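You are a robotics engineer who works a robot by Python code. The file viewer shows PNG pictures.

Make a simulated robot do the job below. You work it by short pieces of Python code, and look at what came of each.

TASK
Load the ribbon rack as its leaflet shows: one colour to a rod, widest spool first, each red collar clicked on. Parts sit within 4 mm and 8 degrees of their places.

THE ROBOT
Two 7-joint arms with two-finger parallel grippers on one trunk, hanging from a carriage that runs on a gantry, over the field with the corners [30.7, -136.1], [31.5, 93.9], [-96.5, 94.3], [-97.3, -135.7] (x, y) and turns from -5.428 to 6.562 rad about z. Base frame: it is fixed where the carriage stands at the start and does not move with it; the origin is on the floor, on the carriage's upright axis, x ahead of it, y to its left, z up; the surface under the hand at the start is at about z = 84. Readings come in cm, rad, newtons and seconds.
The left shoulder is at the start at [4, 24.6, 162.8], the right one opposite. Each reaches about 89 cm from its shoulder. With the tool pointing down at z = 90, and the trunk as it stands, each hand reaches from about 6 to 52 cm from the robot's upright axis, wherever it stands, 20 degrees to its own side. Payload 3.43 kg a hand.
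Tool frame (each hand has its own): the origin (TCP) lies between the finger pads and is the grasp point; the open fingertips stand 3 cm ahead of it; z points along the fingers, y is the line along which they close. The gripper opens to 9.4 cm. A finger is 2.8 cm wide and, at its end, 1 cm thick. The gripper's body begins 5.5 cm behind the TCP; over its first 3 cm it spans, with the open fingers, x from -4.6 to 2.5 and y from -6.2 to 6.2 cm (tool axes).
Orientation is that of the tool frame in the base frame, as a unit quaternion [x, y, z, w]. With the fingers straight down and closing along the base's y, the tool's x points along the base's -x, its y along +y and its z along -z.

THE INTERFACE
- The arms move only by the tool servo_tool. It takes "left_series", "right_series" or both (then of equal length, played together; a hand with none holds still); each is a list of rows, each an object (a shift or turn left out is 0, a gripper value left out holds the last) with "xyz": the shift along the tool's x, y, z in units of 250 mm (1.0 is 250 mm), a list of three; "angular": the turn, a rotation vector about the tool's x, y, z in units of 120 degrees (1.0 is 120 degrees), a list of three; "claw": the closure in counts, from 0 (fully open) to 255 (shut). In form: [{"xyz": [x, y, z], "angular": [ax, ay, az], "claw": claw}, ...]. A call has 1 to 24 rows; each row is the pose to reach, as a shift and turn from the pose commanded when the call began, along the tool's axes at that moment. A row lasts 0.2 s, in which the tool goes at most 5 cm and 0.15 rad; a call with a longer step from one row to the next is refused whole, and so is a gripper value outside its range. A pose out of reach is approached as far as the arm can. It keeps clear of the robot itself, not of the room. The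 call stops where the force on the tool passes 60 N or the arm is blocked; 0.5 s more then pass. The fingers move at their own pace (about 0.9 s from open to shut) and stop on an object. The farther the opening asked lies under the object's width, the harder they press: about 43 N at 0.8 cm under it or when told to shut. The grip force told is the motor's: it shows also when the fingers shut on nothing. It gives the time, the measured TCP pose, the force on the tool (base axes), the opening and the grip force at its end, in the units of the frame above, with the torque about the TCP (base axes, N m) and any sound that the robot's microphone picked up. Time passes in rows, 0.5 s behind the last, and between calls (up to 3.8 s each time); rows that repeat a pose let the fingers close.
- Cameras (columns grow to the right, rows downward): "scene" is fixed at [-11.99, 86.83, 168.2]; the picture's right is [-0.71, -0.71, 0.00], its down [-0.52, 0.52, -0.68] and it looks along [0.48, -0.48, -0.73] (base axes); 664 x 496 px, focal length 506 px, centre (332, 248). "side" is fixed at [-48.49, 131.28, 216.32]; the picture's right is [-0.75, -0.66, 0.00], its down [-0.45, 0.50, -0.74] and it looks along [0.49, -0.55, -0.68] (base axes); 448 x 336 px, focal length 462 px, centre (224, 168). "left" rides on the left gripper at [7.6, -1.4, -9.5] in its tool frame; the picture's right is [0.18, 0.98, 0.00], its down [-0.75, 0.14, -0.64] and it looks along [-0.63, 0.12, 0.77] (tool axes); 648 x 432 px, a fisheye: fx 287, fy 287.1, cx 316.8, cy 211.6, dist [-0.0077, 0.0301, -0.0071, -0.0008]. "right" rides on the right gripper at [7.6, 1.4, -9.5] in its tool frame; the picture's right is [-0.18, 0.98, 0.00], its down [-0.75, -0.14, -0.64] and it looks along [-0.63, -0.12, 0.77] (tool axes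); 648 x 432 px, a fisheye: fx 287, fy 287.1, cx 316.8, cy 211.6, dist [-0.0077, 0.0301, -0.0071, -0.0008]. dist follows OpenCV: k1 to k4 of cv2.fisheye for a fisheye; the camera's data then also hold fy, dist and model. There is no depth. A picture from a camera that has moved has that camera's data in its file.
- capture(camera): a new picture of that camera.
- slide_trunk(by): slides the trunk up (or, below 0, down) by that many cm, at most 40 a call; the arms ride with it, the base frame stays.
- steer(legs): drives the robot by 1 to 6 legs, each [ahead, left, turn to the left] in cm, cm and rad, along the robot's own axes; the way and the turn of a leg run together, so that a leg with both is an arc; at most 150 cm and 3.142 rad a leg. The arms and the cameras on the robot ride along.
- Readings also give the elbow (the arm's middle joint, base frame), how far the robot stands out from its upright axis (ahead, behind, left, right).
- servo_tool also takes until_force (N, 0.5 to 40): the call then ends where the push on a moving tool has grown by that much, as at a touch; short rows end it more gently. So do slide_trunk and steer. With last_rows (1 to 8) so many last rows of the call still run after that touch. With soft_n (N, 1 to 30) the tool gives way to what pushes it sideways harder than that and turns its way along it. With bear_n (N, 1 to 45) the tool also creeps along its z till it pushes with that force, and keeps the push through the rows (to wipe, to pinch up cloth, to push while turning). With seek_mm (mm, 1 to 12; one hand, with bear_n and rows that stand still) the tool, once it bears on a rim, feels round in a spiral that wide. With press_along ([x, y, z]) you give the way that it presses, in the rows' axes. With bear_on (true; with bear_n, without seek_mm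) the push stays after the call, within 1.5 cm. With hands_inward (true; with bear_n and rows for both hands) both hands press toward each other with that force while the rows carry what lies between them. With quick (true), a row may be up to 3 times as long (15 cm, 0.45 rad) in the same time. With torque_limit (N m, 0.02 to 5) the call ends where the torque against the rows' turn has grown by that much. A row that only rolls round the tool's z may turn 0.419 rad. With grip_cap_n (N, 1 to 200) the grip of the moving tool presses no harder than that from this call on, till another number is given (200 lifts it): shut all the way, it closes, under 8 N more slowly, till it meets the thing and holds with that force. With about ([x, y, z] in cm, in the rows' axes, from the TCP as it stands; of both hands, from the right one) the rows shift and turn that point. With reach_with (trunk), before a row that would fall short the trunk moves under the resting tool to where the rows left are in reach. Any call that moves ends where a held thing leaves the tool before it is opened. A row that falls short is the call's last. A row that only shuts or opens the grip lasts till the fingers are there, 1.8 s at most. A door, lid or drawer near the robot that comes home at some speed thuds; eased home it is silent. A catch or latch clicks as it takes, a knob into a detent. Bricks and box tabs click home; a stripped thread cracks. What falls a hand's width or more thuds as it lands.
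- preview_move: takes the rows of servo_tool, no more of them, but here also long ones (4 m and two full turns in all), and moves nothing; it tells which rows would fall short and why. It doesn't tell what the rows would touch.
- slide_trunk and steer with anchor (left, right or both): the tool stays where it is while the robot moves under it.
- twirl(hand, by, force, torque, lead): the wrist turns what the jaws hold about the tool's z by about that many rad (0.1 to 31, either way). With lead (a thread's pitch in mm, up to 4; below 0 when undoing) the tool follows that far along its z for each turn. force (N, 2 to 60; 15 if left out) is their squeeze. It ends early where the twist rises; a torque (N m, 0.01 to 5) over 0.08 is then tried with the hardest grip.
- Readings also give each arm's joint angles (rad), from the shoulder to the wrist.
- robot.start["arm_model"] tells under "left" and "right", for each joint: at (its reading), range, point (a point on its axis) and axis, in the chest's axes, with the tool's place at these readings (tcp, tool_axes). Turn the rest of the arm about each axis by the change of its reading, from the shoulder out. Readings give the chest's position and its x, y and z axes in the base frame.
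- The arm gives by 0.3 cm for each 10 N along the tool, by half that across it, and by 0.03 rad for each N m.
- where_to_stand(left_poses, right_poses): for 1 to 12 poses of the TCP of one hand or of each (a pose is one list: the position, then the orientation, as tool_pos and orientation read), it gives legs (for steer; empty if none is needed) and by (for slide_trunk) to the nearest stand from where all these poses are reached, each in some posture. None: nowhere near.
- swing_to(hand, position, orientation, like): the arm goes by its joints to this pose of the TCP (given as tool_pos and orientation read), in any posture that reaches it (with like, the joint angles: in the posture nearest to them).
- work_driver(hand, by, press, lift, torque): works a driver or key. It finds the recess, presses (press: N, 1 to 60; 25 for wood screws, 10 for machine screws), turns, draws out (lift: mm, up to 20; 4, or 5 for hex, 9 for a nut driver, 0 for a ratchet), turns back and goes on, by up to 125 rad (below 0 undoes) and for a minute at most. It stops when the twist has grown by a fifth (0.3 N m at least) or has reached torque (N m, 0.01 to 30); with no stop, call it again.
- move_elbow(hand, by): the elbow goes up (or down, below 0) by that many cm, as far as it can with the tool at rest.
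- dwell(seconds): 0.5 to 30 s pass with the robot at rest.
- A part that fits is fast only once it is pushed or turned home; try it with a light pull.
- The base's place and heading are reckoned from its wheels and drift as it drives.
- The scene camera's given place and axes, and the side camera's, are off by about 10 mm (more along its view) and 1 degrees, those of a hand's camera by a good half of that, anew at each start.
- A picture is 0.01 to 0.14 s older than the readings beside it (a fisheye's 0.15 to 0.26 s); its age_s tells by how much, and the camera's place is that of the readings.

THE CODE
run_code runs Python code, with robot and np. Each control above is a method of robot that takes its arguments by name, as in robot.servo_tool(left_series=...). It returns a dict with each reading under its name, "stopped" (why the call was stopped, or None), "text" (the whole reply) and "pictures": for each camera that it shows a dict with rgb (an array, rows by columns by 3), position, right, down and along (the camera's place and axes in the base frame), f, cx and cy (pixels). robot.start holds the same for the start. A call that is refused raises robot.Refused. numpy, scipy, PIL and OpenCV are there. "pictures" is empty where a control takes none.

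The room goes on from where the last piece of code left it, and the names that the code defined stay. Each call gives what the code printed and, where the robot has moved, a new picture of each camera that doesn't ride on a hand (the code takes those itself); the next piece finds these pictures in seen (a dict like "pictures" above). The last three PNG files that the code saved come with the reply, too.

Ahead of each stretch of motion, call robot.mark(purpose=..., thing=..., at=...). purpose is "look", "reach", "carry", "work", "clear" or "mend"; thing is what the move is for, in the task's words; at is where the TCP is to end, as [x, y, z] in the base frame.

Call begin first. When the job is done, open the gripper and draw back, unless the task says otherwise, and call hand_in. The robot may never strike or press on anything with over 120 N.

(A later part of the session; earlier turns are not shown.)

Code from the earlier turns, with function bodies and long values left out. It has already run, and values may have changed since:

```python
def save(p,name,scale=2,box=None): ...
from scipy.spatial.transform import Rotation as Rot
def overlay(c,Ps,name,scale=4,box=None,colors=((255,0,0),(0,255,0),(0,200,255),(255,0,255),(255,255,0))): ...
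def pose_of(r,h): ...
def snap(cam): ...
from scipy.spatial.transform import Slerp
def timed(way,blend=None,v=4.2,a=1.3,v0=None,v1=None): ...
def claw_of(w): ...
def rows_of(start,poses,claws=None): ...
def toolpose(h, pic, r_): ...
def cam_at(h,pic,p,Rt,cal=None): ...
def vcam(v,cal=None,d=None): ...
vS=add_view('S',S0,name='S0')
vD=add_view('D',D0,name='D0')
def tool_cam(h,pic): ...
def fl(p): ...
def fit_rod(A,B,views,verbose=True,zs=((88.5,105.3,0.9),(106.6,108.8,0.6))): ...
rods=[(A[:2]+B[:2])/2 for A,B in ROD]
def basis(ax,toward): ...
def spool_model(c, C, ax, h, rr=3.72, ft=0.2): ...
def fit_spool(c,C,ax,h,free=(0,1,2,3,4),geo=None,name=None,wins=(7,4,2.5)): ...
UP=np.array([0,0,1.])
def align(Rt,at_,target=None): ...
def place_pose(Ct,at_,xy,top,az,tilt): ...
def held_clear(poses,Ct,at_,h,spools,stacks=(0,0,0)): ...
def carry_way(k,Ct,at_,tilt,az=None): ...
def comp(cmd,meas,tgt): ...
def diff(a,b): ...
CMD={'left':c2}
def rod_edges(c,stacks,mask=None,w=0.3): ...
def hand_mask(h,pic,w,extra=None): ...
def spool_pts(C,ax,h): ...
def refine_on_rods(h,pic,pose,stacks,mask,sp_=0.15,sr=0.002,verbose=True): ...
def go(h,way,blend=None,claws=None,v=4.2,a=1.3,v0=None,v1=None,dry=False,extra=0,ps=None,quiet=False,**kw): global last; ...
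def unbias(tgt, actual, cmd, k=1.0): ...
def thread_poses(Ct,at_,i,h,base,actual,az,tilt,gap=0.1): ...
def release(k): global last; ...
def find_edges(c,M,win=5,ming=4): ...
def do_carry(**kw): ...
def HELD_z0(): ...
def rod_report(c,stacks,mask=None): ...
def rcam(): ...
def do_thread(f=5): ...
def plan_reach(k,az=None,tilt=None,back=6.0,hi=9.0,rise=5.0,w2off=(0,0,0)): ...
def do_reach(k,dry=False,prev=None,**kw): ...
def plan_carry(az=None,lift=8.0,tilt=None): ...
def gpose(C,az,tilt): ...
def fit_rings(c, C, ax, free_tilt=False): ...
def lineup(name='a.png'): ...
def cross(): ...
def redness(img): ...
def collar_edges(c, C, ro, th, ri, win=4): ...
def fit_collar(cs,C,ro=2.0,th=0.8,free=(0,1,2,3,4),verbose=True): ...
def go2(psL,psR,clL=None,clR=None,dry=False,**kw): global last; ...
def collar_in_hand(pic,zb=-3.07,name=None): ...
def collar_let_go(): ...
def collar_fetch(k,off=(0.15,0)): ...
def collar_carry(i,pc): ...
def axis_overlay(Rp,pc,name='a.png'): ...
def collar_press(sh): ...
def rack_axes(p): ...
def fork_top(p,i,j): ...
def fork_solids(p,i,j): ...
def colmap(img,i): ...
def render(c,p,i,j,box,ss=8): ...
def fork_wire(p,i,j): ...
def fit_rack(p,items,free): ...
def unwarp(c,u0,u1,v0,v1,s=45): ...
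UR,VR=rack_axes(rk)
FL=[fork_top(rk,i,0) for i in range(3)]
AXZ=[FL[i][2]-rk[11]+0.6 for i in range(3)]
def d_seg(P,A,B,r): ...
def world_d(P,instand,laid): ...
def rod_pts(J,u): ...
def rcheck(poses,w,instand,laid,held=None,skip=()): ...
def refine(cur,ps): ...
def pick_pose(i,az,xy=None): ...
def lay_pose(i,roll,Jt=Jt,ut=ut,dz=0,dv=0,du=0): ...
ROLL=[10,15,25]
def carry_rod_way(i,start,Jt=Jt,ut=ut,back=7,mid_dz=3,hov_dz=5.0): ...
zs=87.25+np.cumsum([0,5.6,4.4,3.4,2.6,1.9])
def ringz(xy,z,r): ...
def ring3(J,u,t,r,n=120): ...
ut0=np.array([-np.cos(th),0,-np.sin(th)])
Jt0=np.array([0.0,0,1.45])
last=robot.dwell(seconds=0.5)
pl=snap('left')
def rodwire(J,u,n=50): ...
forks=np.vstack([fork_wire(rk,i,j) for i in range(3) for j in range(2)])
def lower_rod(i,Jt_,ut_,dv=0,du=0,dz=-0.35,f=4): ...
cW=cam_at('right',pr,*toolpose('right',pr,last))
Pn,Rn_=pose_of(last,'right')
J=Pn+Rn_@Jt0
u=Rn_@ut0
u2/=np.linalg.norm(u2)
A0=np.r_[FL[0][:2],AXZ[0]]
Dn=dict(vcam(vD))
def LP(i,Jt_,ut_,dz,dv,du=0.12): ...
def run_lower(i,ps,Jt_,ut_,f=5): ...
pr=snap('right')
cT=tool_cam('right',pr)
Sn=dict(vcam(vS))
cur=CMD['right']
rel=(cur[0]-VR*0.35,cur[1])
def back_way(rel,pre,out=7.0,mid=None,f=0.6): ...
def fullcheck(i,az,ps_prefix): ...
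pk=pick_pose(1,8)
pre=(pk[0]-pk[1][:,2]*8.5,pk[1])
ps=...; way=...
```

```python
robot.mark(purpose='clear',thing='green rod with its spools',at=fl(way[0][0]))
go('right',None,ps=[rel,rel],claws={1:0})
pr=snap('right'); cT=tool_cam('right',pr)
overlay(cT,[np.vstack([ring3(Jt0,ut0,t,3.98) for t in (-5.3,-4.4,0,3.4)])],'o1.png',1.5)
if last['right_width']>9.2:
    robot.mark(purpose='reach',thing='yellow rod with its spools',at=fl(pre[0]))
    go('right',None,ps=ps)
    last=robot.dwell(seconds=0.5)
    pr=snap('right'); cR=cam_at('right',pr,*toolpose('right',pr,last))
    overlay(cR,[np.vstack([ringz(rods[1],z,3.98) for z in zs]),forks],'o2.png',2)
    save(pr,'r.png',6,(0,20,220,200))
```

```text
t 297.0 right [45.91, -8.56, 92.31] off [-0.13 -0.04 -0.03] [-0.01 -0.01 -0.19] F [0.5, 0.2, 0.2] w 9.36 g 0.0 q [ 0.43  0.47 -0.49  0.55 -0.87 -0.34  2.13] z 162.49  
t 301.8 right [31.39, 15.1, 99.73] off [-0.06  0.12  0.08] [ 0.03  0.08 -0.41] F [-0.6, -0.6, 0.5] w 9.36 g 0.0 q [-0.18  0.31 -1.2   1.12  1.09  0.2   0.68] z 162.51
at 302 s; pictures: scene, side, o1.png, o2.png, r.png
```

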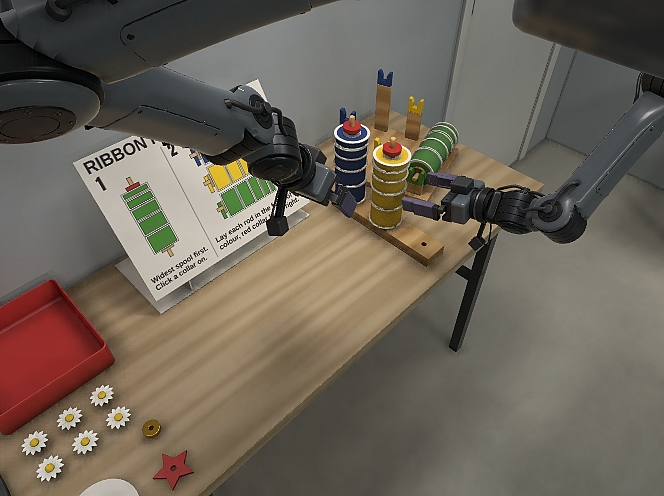

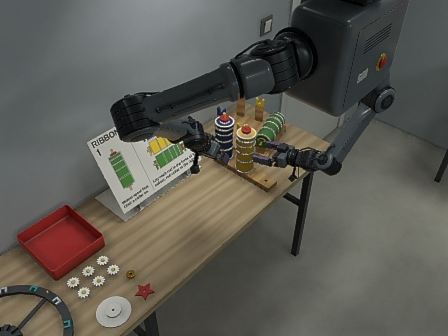

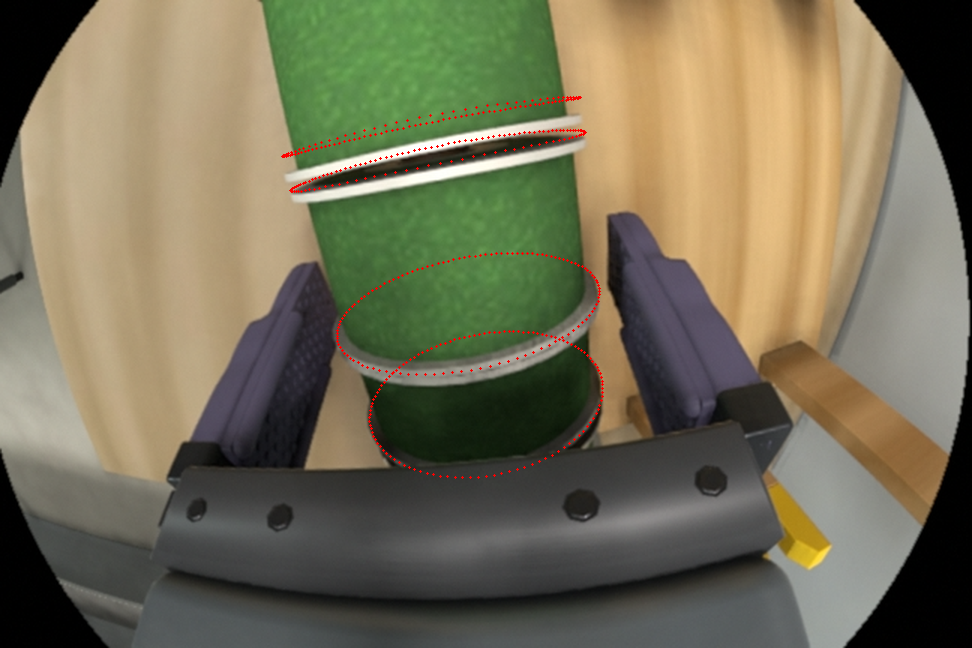

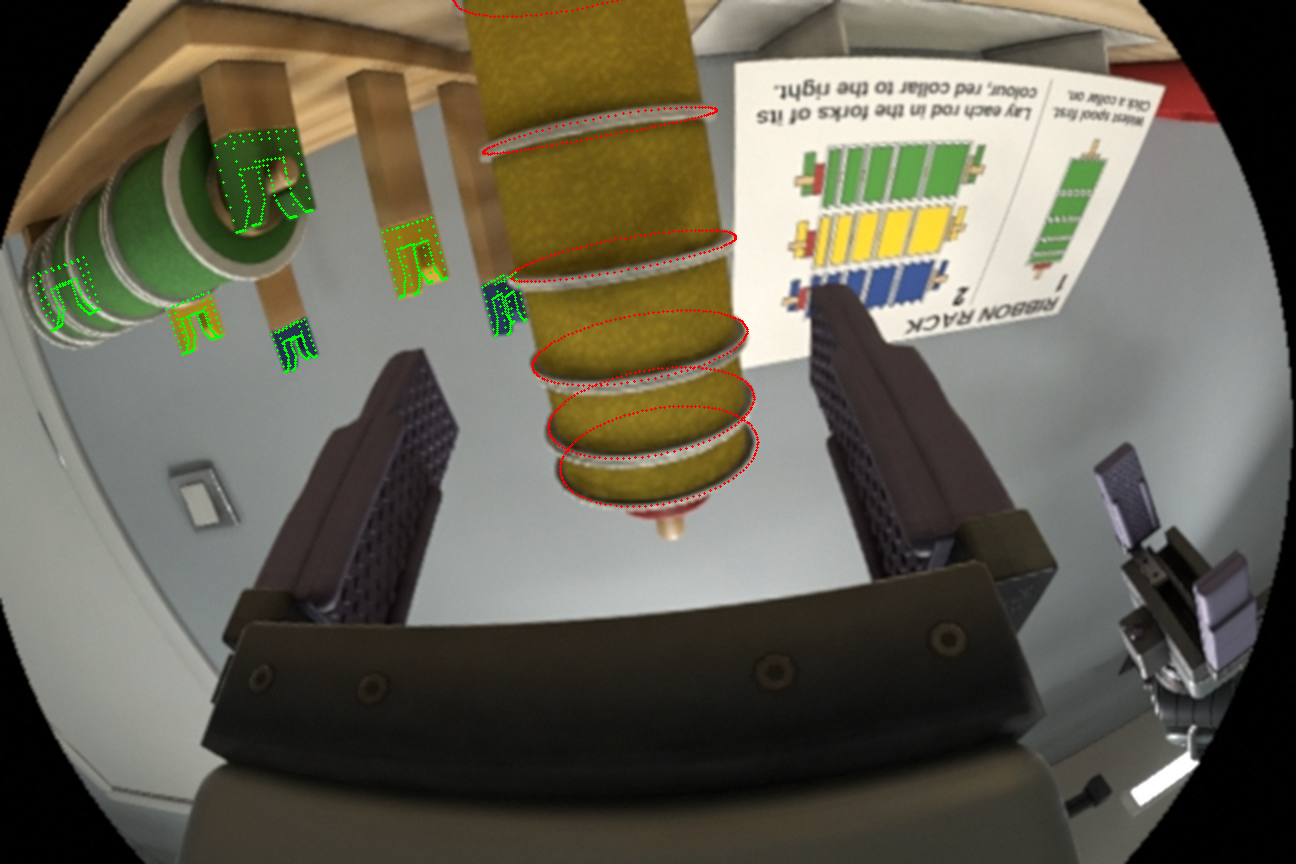

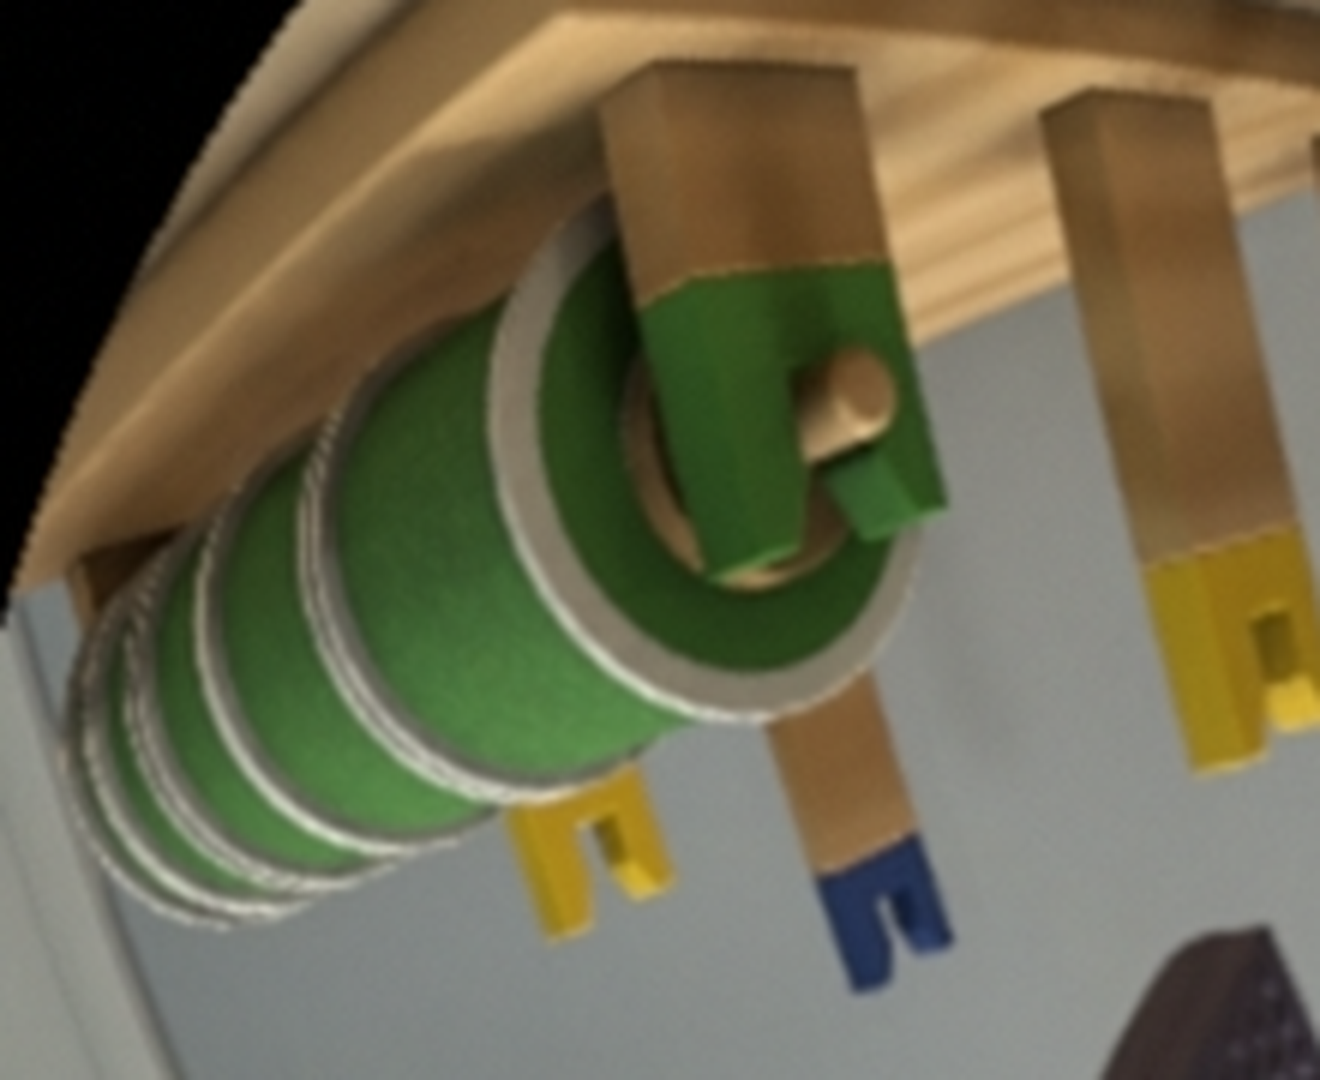

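```python
def LP2(i,Jt_,ut_,dz,dv,tilt=0,du=0.05):
    p,Rt=lay_pose(i,ROLL[i],Jt_,ut_,dz=dz,dv=dv,du=du); J=p+Rt@Jt_
    R2=align(Rt,ut_,VR*np.cos(np.deg2rad(tilt))+UP*np.sin(np.deg2rad(tilt))); return J-R2@Jt_,R2
DESC=[(4.5,0,4),(4.0,0,4),(3.55,-0.05,4),(3.2,-0.4,4),(2.9,-0.8,3.8),(2.45,-0.87,3),(1.95,-0.87,2),(1.45,-0.82,1),(0.95,-0.75,0.3),(0.5,-0.7,0),(0.2,-0.7,0),(-0.1,-0.7,0),(-0.35,-0.7,0)]
def carry2(i,start,Jt_,ut_,w2,f2,up3=4.5):
    hov=LP2(i,Jt_,ut_,5.0,0,4); Rm=Slerp([0,1],Rot.from_matrix([start[1],hov[1]]))
    return [(start[0]+[0,-0.3,2.5],start[1]),(start[0]+w2,Rm(f2).as_matrix()),(hov[0]+[0,0,up3]-UR*1.5,Rm(0.95).as_matrix()),hov],[2,7,4]
pk=pick_pose(1,8); up=(pk[0]+[0,0,5.0],pk[1])
print(rcheck(refine(pre,timed([pre,pk])),9.4,[2],[0]))
for w2,f2 in [([-0.5,-7,8],0.25),([0,-7,10],0.3),([1,-6,10],0.3),([-1,-6,11],0.35)]:
    way,bl=carry2(1,up,Jt0,ut0,np.array(w2),f2); ps=timed([up]+way,bl,4.0,1.0)
    t=robot.preview_move(right_series=rows_of(CMD['right'],[pk,up]+ps[1::2]+[LP2(1,Jt0,ut0,0,-0.7)]))['text']
    print(w2,len(ps),rcheck(refine(up,ps)[:-8],7.85,[2],[0],held=(Jt0,ut0)),t)
print(rcheck([LP2(1,Jt0,ut0,*d) for d in DESC],9.4,[2],[0]))
```

```text
[(2.8, 'h:stand', 11), (5.5, 'h:table', 11), (6.0, 'h:stack2', 11), (7.3, 'h:laid0', 11)]
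[-0.5, -7, 8] 20 [(1.7, 'r:fork10', 28), (2.1, 'r:stand', 0), (3.5, 'r:stack2', 1), (4.8, 'r:table', 0)] every row is in reach
[0, -7, 10] 20 [(2.0, 'r:fork10', 30), (2.1, 'r:stand', 0), (3.5, 'r:stack2', 1), (4.8, 'r:table', 0)] every row is in reach
[1, -6, 10] 20 [(2.0, 'r:fork10', 31), (2.1, 'r:stand', 0), (3.5, 'r:stack2', 24), (4.8, 'r:table', 0)] every row is in reach
[-1, -6, 11] 20 [(2.1, 'r:fork10', 31), (2.1, 'r:stand', 0), (3.5, 'r:stack2', 1), (4.8, 'r:table', 0)] every row is in reach
[(1.0, 'h:laid0', 12), (4.9, 'h:fork11', 12), (4.9, 'h:fork21', 12), (7.4, 'h:board', 12)]
at 302 s; pictures: scene, side
```

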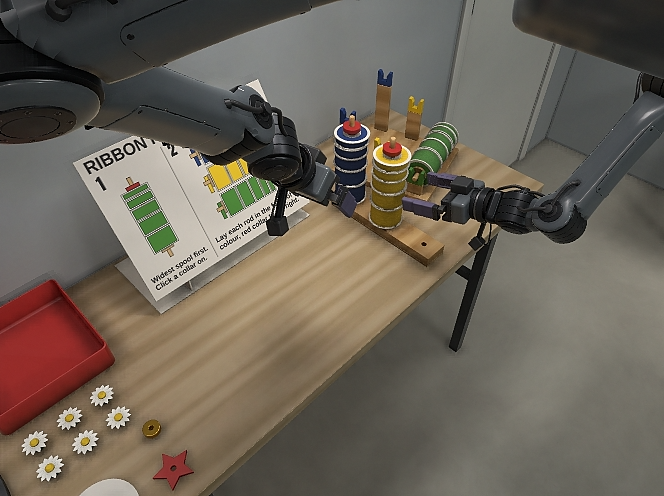

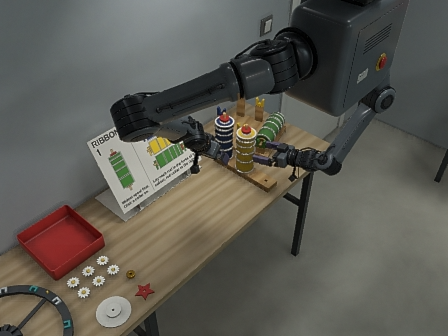

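```python
def grip_lift(i,az,xy,name):
    global last,pr,pl
    pk=pick_pose(i,az,np.array(xy))
    robot.mark(purpose='reach',thing=name,at=fl(pk[0]))
    go('right',[pk],v=3.0,a=1.0)
    F0=np.array(last['right_contact_force'])
    last=robot.servo_tool(right_series=[{'claw':claw_of(7.2)}]); print(last['right_width'],last['right_grasp_force'],last['right_tool_pos'],last['right_contact_force'],last['right_moment'])
    dF=np.array(last['right_contact_force'])-F0
    if 7.4<last['right_width']<8.1 and np.abs(dF).max()<6:
        robot.mark(purpose='carry',thing=name,at=fl(LP2(i,Jt0,ut0,0,-0.7)[0]))
        go('right',[(pk[0]+[0,0,5.0],pk[1])],v=1.6,a=0.6)
    pr=snap('right'); pl=snap('left')
    overlay(tool_cam('right',pr),[np.vstack([ring3(Jt0,ut0,t,3.98) for t in (-5.3,-4.4,0,3.4)])],'o1.png',4,(170,30,430,330))
    cL=cam_at('left',pl,*toolpose('left',pl,last)); Pn,Rn_=CMD['right']; J=Pn+Rn_@Jt0; u=Rn_@ut0
    overlay(cL,[rodwire(J,u),forks],'o3.png',5,(200,60,420,290))
grip_lift(1,8,(40.96,16.24),'yellow rod with its spools')
```

```text
t 304.2 right [39.56, 16.2, 97.61] off [-0.05  0.15  0.02] [-0.05  0.17 -0.31] F [0.3, -1.2, 0.3] w 9.36 g 0.1 q [-0.02  0.19 -1.16  0.89  0.98  0.2   0.76] z 162.49  
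7.87 34.8 [39.59, 16.15, 97.62] [-0.1, -0.8, 0.0] [-0.02, 0.01, -0.01]
t 306.8 right [39.5, 16.1, 102.48] off [-0.11  0.05 -0.11] [-0.14  0.16 -0.38] F [0.0, -0.4, -2.4] w 7.87 g 33.9 q [-0.05  0.34 -1.19  1.23  0.99  0.05  0.62] z 162.49
at 307 s; pictures: scene, side, o1.png, o3.png
```

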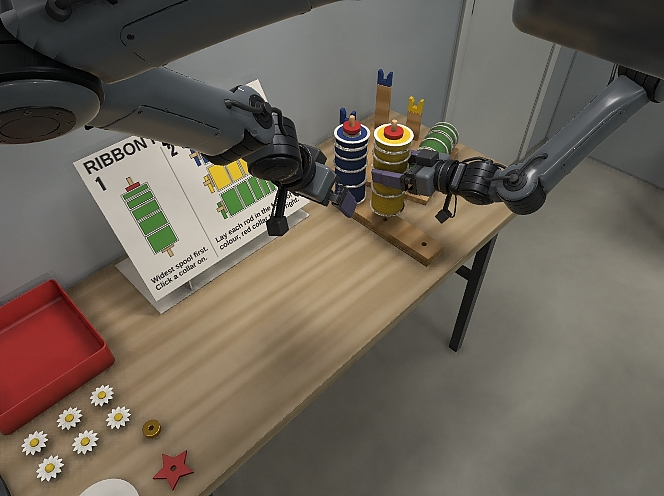

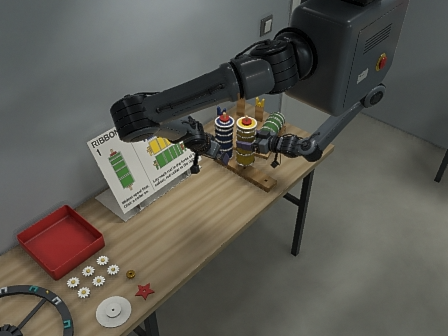

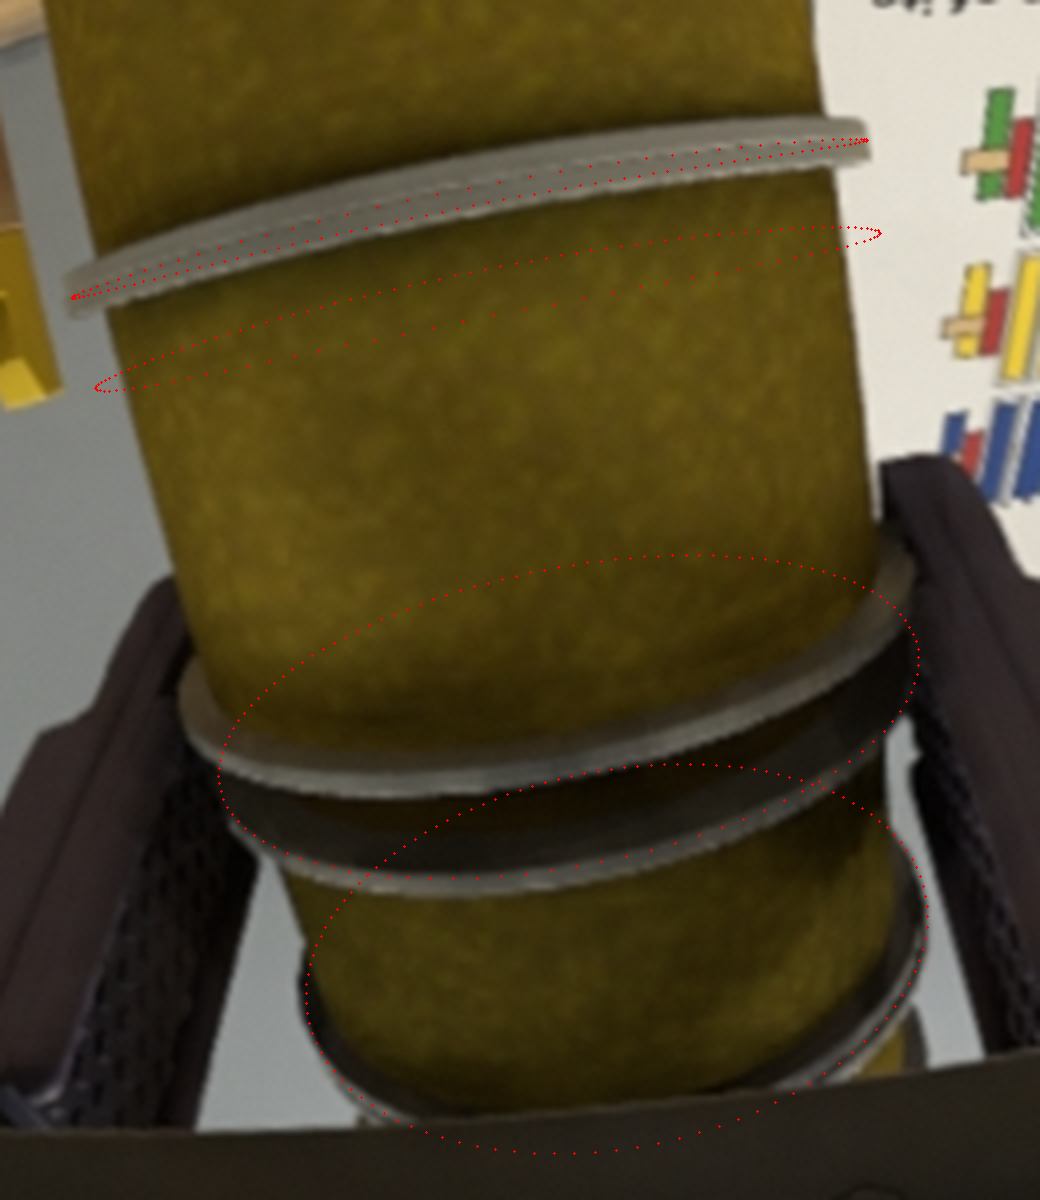

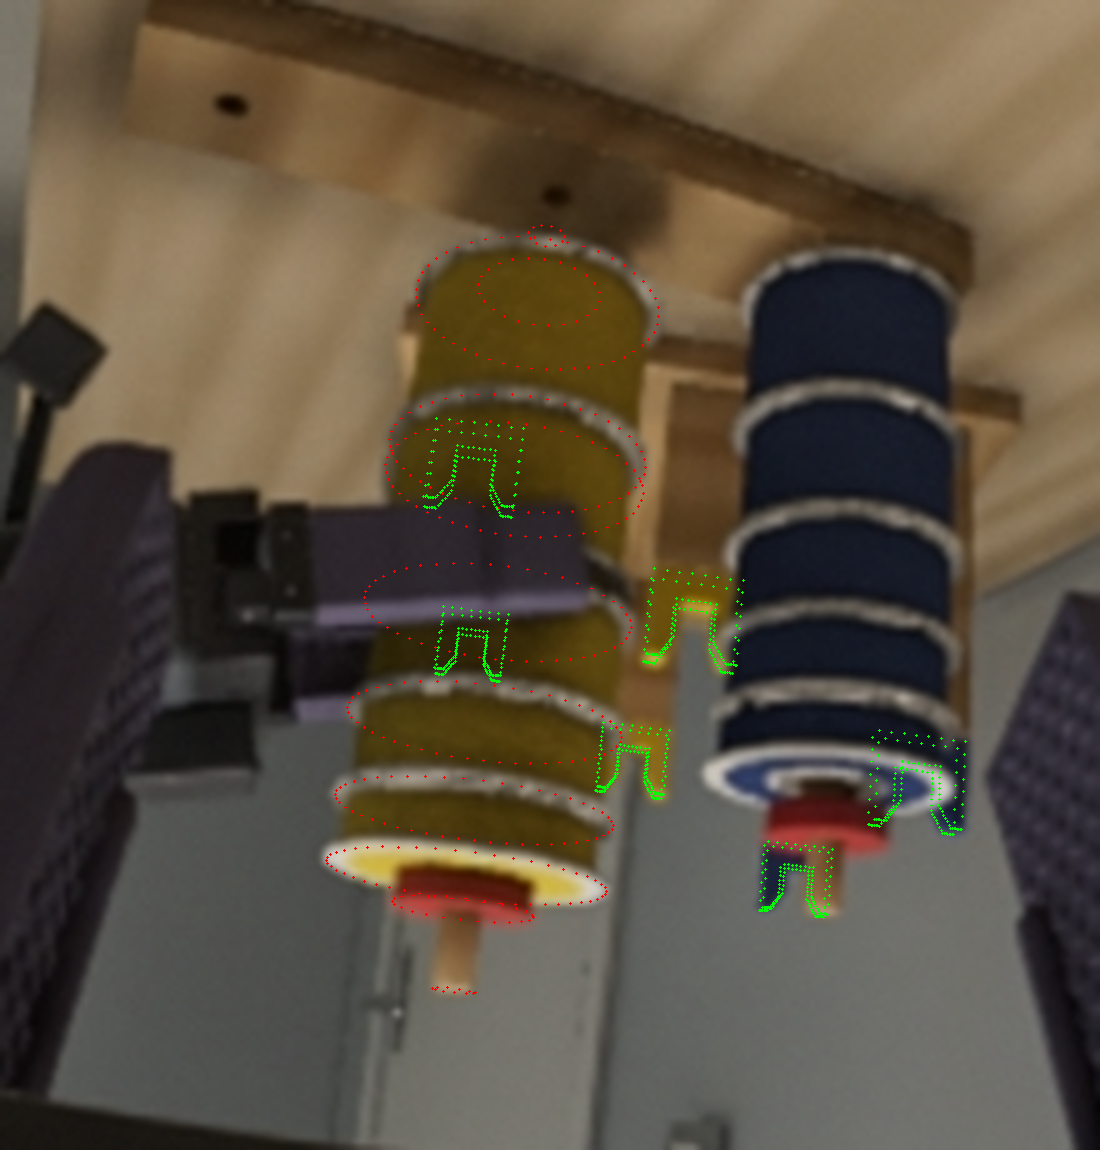

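```python
cur=CMD['right']
th=np.deg2rad(13.4+7); ut7=np.array([-np.cos(th),0,-np.sin(th)])
def carry3(i,start,Jt_,ut_,w2,f2,up3=4.0,hz=6.0,tilt=1.5,first=2.5):
    hov=LP2(i,Jt_,ut_,hz,0,tilt); Rm=Slerp([0,1],Rot.from_matrix([start[1],hov[1]]))
    return [(start[0]+[0,-0.3,first],start[1]),(start[0]+w2,Rm(f2).as_matrix()),(hov[0]+[0,0,up3]-UR*1.5,Rm(0.96).as_matrix()),hov],[2,7,4]
way,bl=carry3(1,cur,Jt0,ut0,np.array([0,-7,10.5]),0.3)
ps,ok=go('right',way,bl,v=4.0,a=1.0,dry=True)
c0=rcheck(refine(cur,ps),7.85,[2],[0],held=(Jt0,ut0)); c7=rcheck(refine(cur,ps)[4:],7.85,[2],[0],held=(Jt0,ut7)); print(c0,c7,(ps[-1][1]@ut7)[2])
if ok and c0[0][0]>0.7 and c7[0][0]>0.7:
    go('right',None,ps=ps)
    last=robot.dwell(seconds=0.5)
    pr=snap('right'); pl=snap('left')
    overlay(tool_cam('right',pr),[np.vstack([ring3(Jt0,ut0,t,3.98) for t in (-5.3,-0.9,0,3.4)])],'o1.png',2)
    Sn=dict(vcam(vS)); Sn['rgb']=snap('scene')['rgb']
    Pn,Rn_=pose_of(last,'right'); J=Pn+Rn_@Jt0; u=Rn_@ut0
    overlay(Sn,[rodwire(J,u),forks],'o2.png',8,(340,60,460,190))
    cL=cam_at('left',pl,*toolpose('left',pl,last))
    overlay(cL,[rodwire(J,u),forks],'o3.png',8,(270,140,410,270))
```

```text
20 rows; every row is in reach
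[(1.0, 'r:fork10', 39), (1.2, 'r:fork11', 39), (2.1, 'r:stand', 0), (3.5, 'r:stack2', 1)] [(0.9, 'r:fork10', 35), (1.5, 'r:fork11', 35), (2.8, 'r:stack2', 0), (3.5, 'r:fork20', 35)] 0.14365823694372554
t 311.1 right [55.15, -6.56, 103.75] off [-0.04 -0.03 -0.04] [ 0.04 -0.3  -0.04] F [-0.3, -0.1, -1.7] w 7.87 g 33.6 q [ 0.44  0.44 -0.16  0.86 -1.06 -0.68  2.19] z 162.53
at 312 s; pictures: scene, side, o1.png, o2.png, o3.png
```

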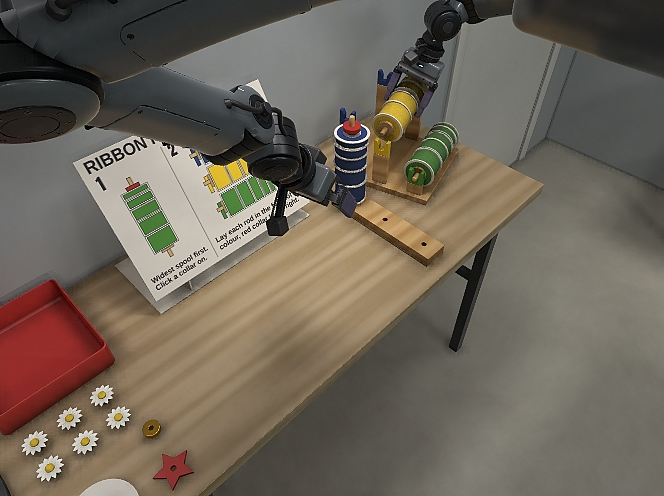

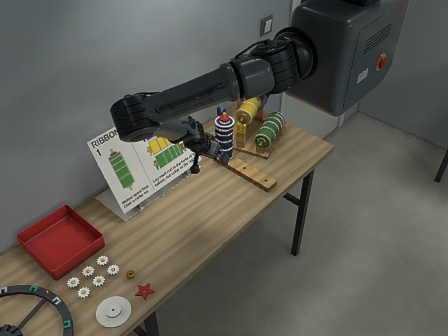

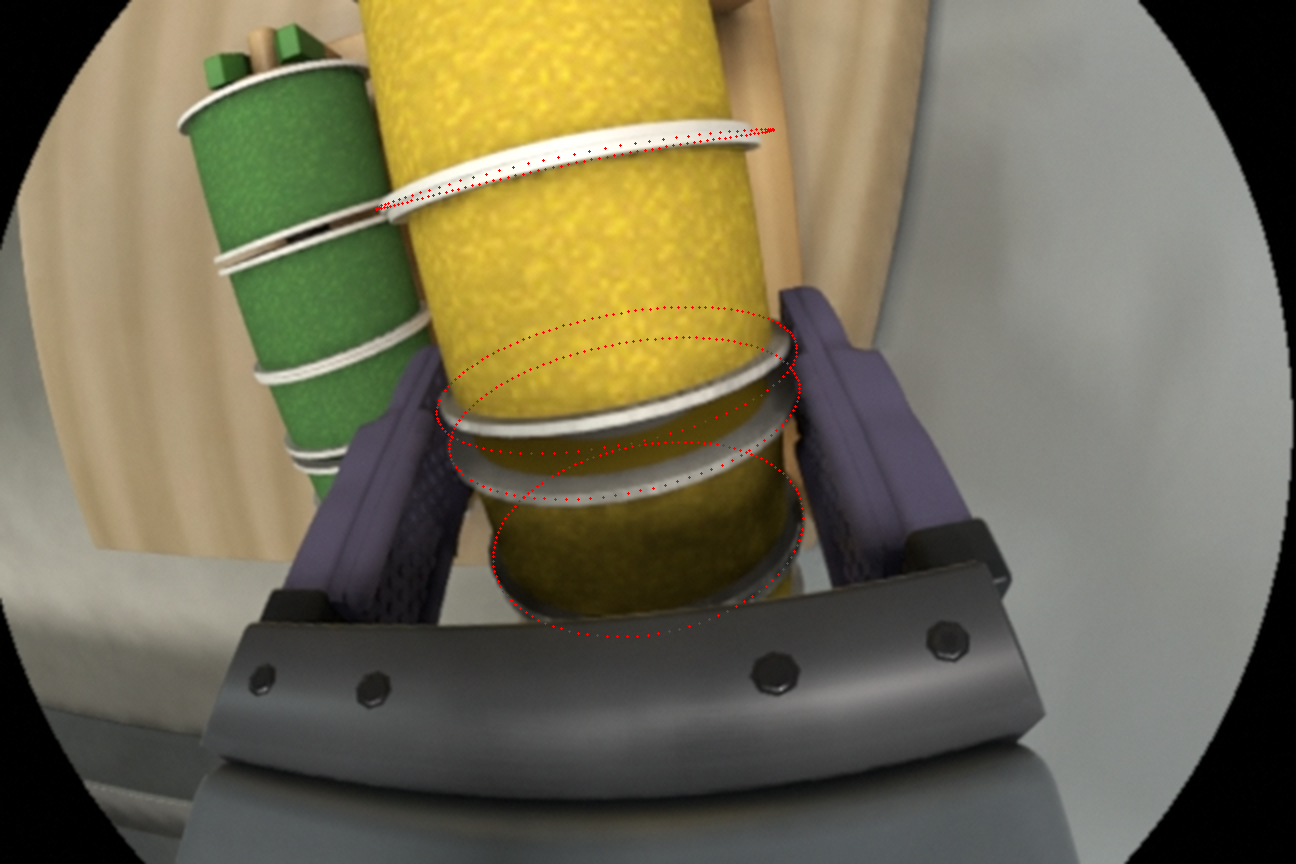

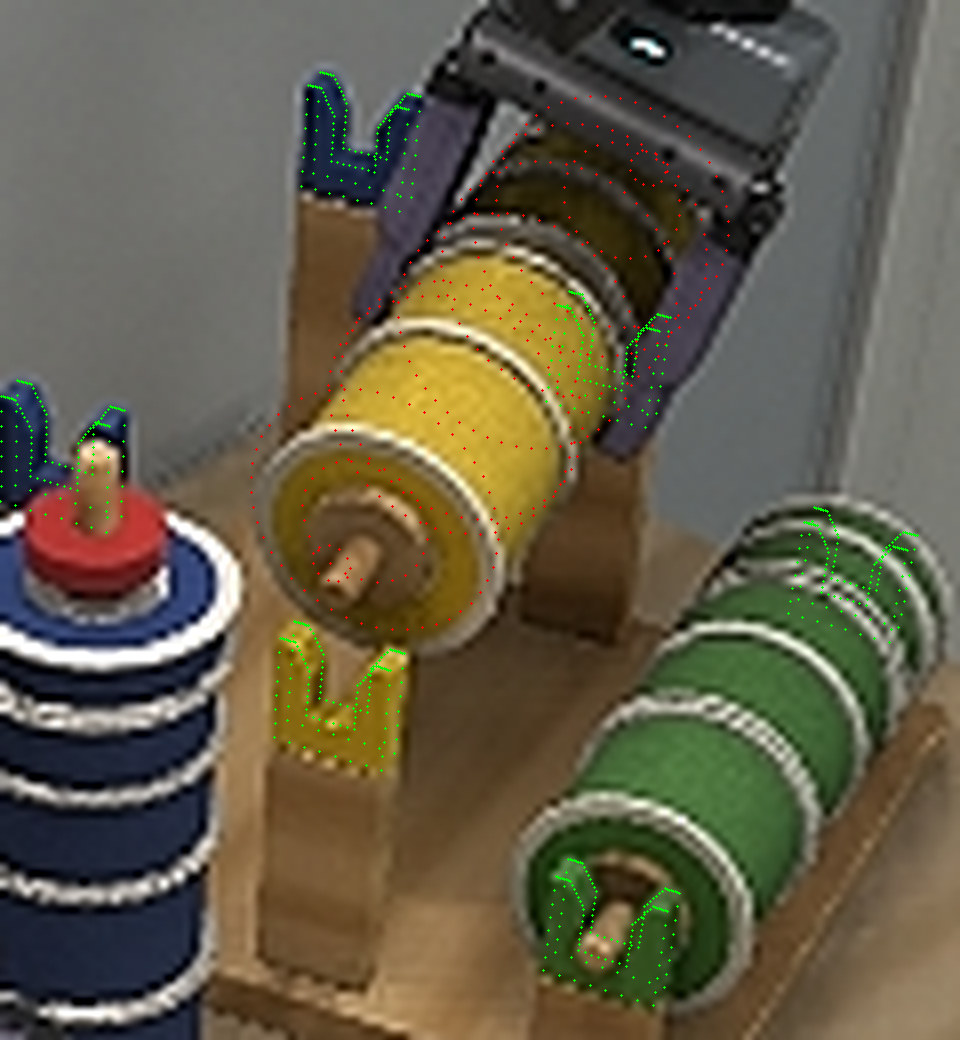

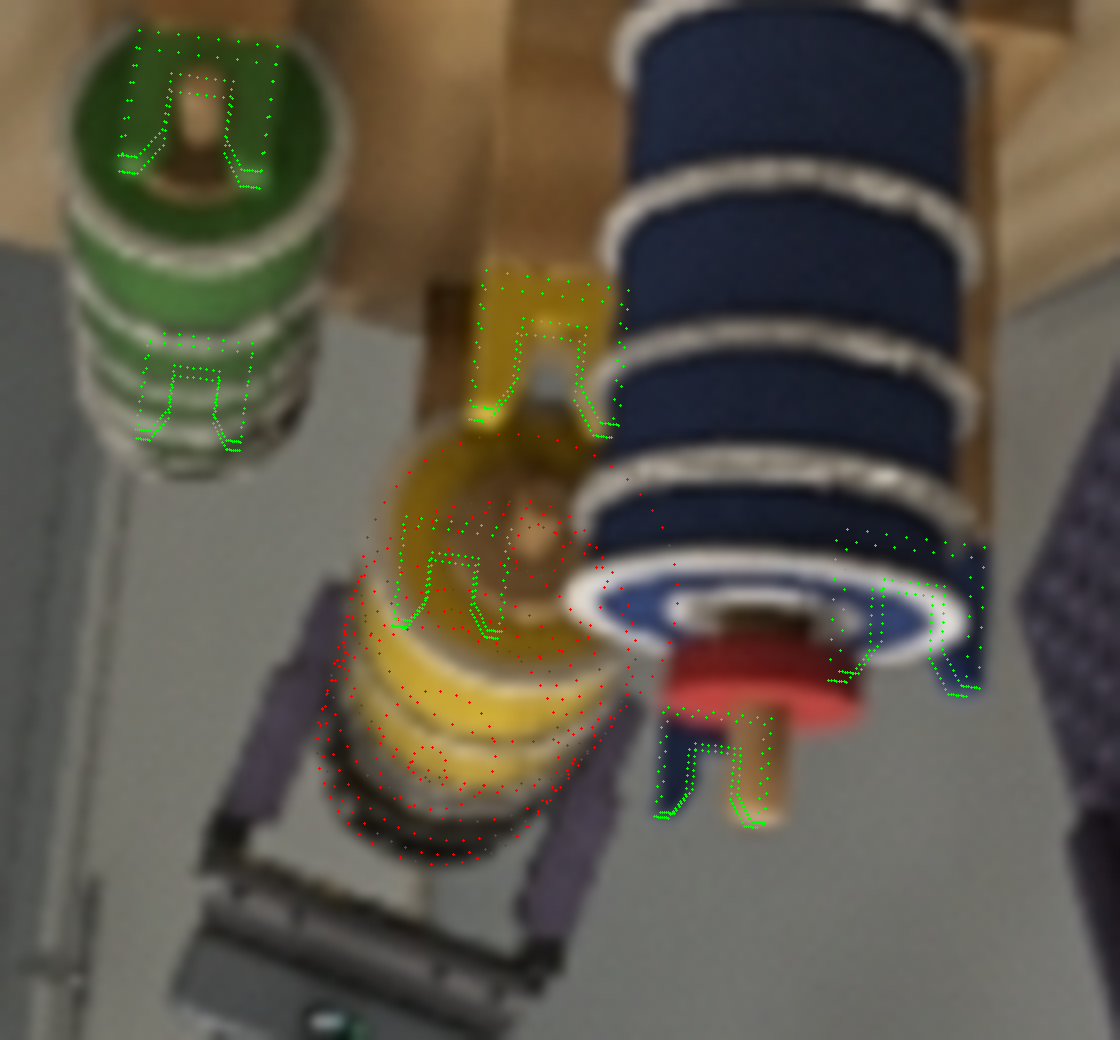

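```python
D1=[(5.5,0,1.5),(5.0,0,1.5),(4.5,0,1.5),(4.0,0,1.5),(3.55,-0.05,1.5),(3.25,-0.4,1.5),(2.95,-0.8,1.5),(2.5,-0.87,1.2),(2.0,-0.87,0.8),(1.5,-0.85,0.3),(1.0,-0.78,0),(0.55,-0.72,0),(0.2,-0.72,0),(-0.1,-0.72,0),(-0.35,-0.72,0)]
robot.mark(purpose='carry',thing='yellow rod with its spools',at=fl(LP2(1,Jt0,ut0,0,-0.72)[0]))
run_lower(1,[LP2(1,Jt0,ut0,*d) for d in D1],Jt0,ut0,f=5)
pr=snap('right'); pl=snap('left')
overlay(tool_cam('right',pr),[np.vstack([ring3(Jt0,ut0,t,3.98) for t in (-5.3,-0.9,0,3.4)])],'o1.png',2)
Sn=dict(vcam(vS)); Sn['rgb']=snap('scene')['rgb']; save(Sn,'o2.png',8,(340,70,470,200))
save(pl,'o3.png',8,(270,140,410,270))
```

```text
t 315.2 right [54.92, -5.79, 97.78] off [-0.07  0.09  0.35] [-0.36  0.12 -0.14] F [0.4, -0.1, -0.2] w 7.87 g 33.8 q [ 0.55  0.37 -0.22  0.49 -0.87 -0.55  1.94] z 162.52 stopped in row 15 (right hand): the force on the tool changed by as much as was asked; the commanded pose now lies on the row's line, as far along as the tool got ["stopped in row 15 (right hand): the force on the tool changed by as much as was asked; the commanded pose now lies on the row's line, as far along as the tool got"]
axis above rest -0.01 along 11.56 across 0.0 moment [-0.01, 0.0, 0.01]
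at 315 s; pictures: scene, side, o1.png, o2.png, o3.png
```

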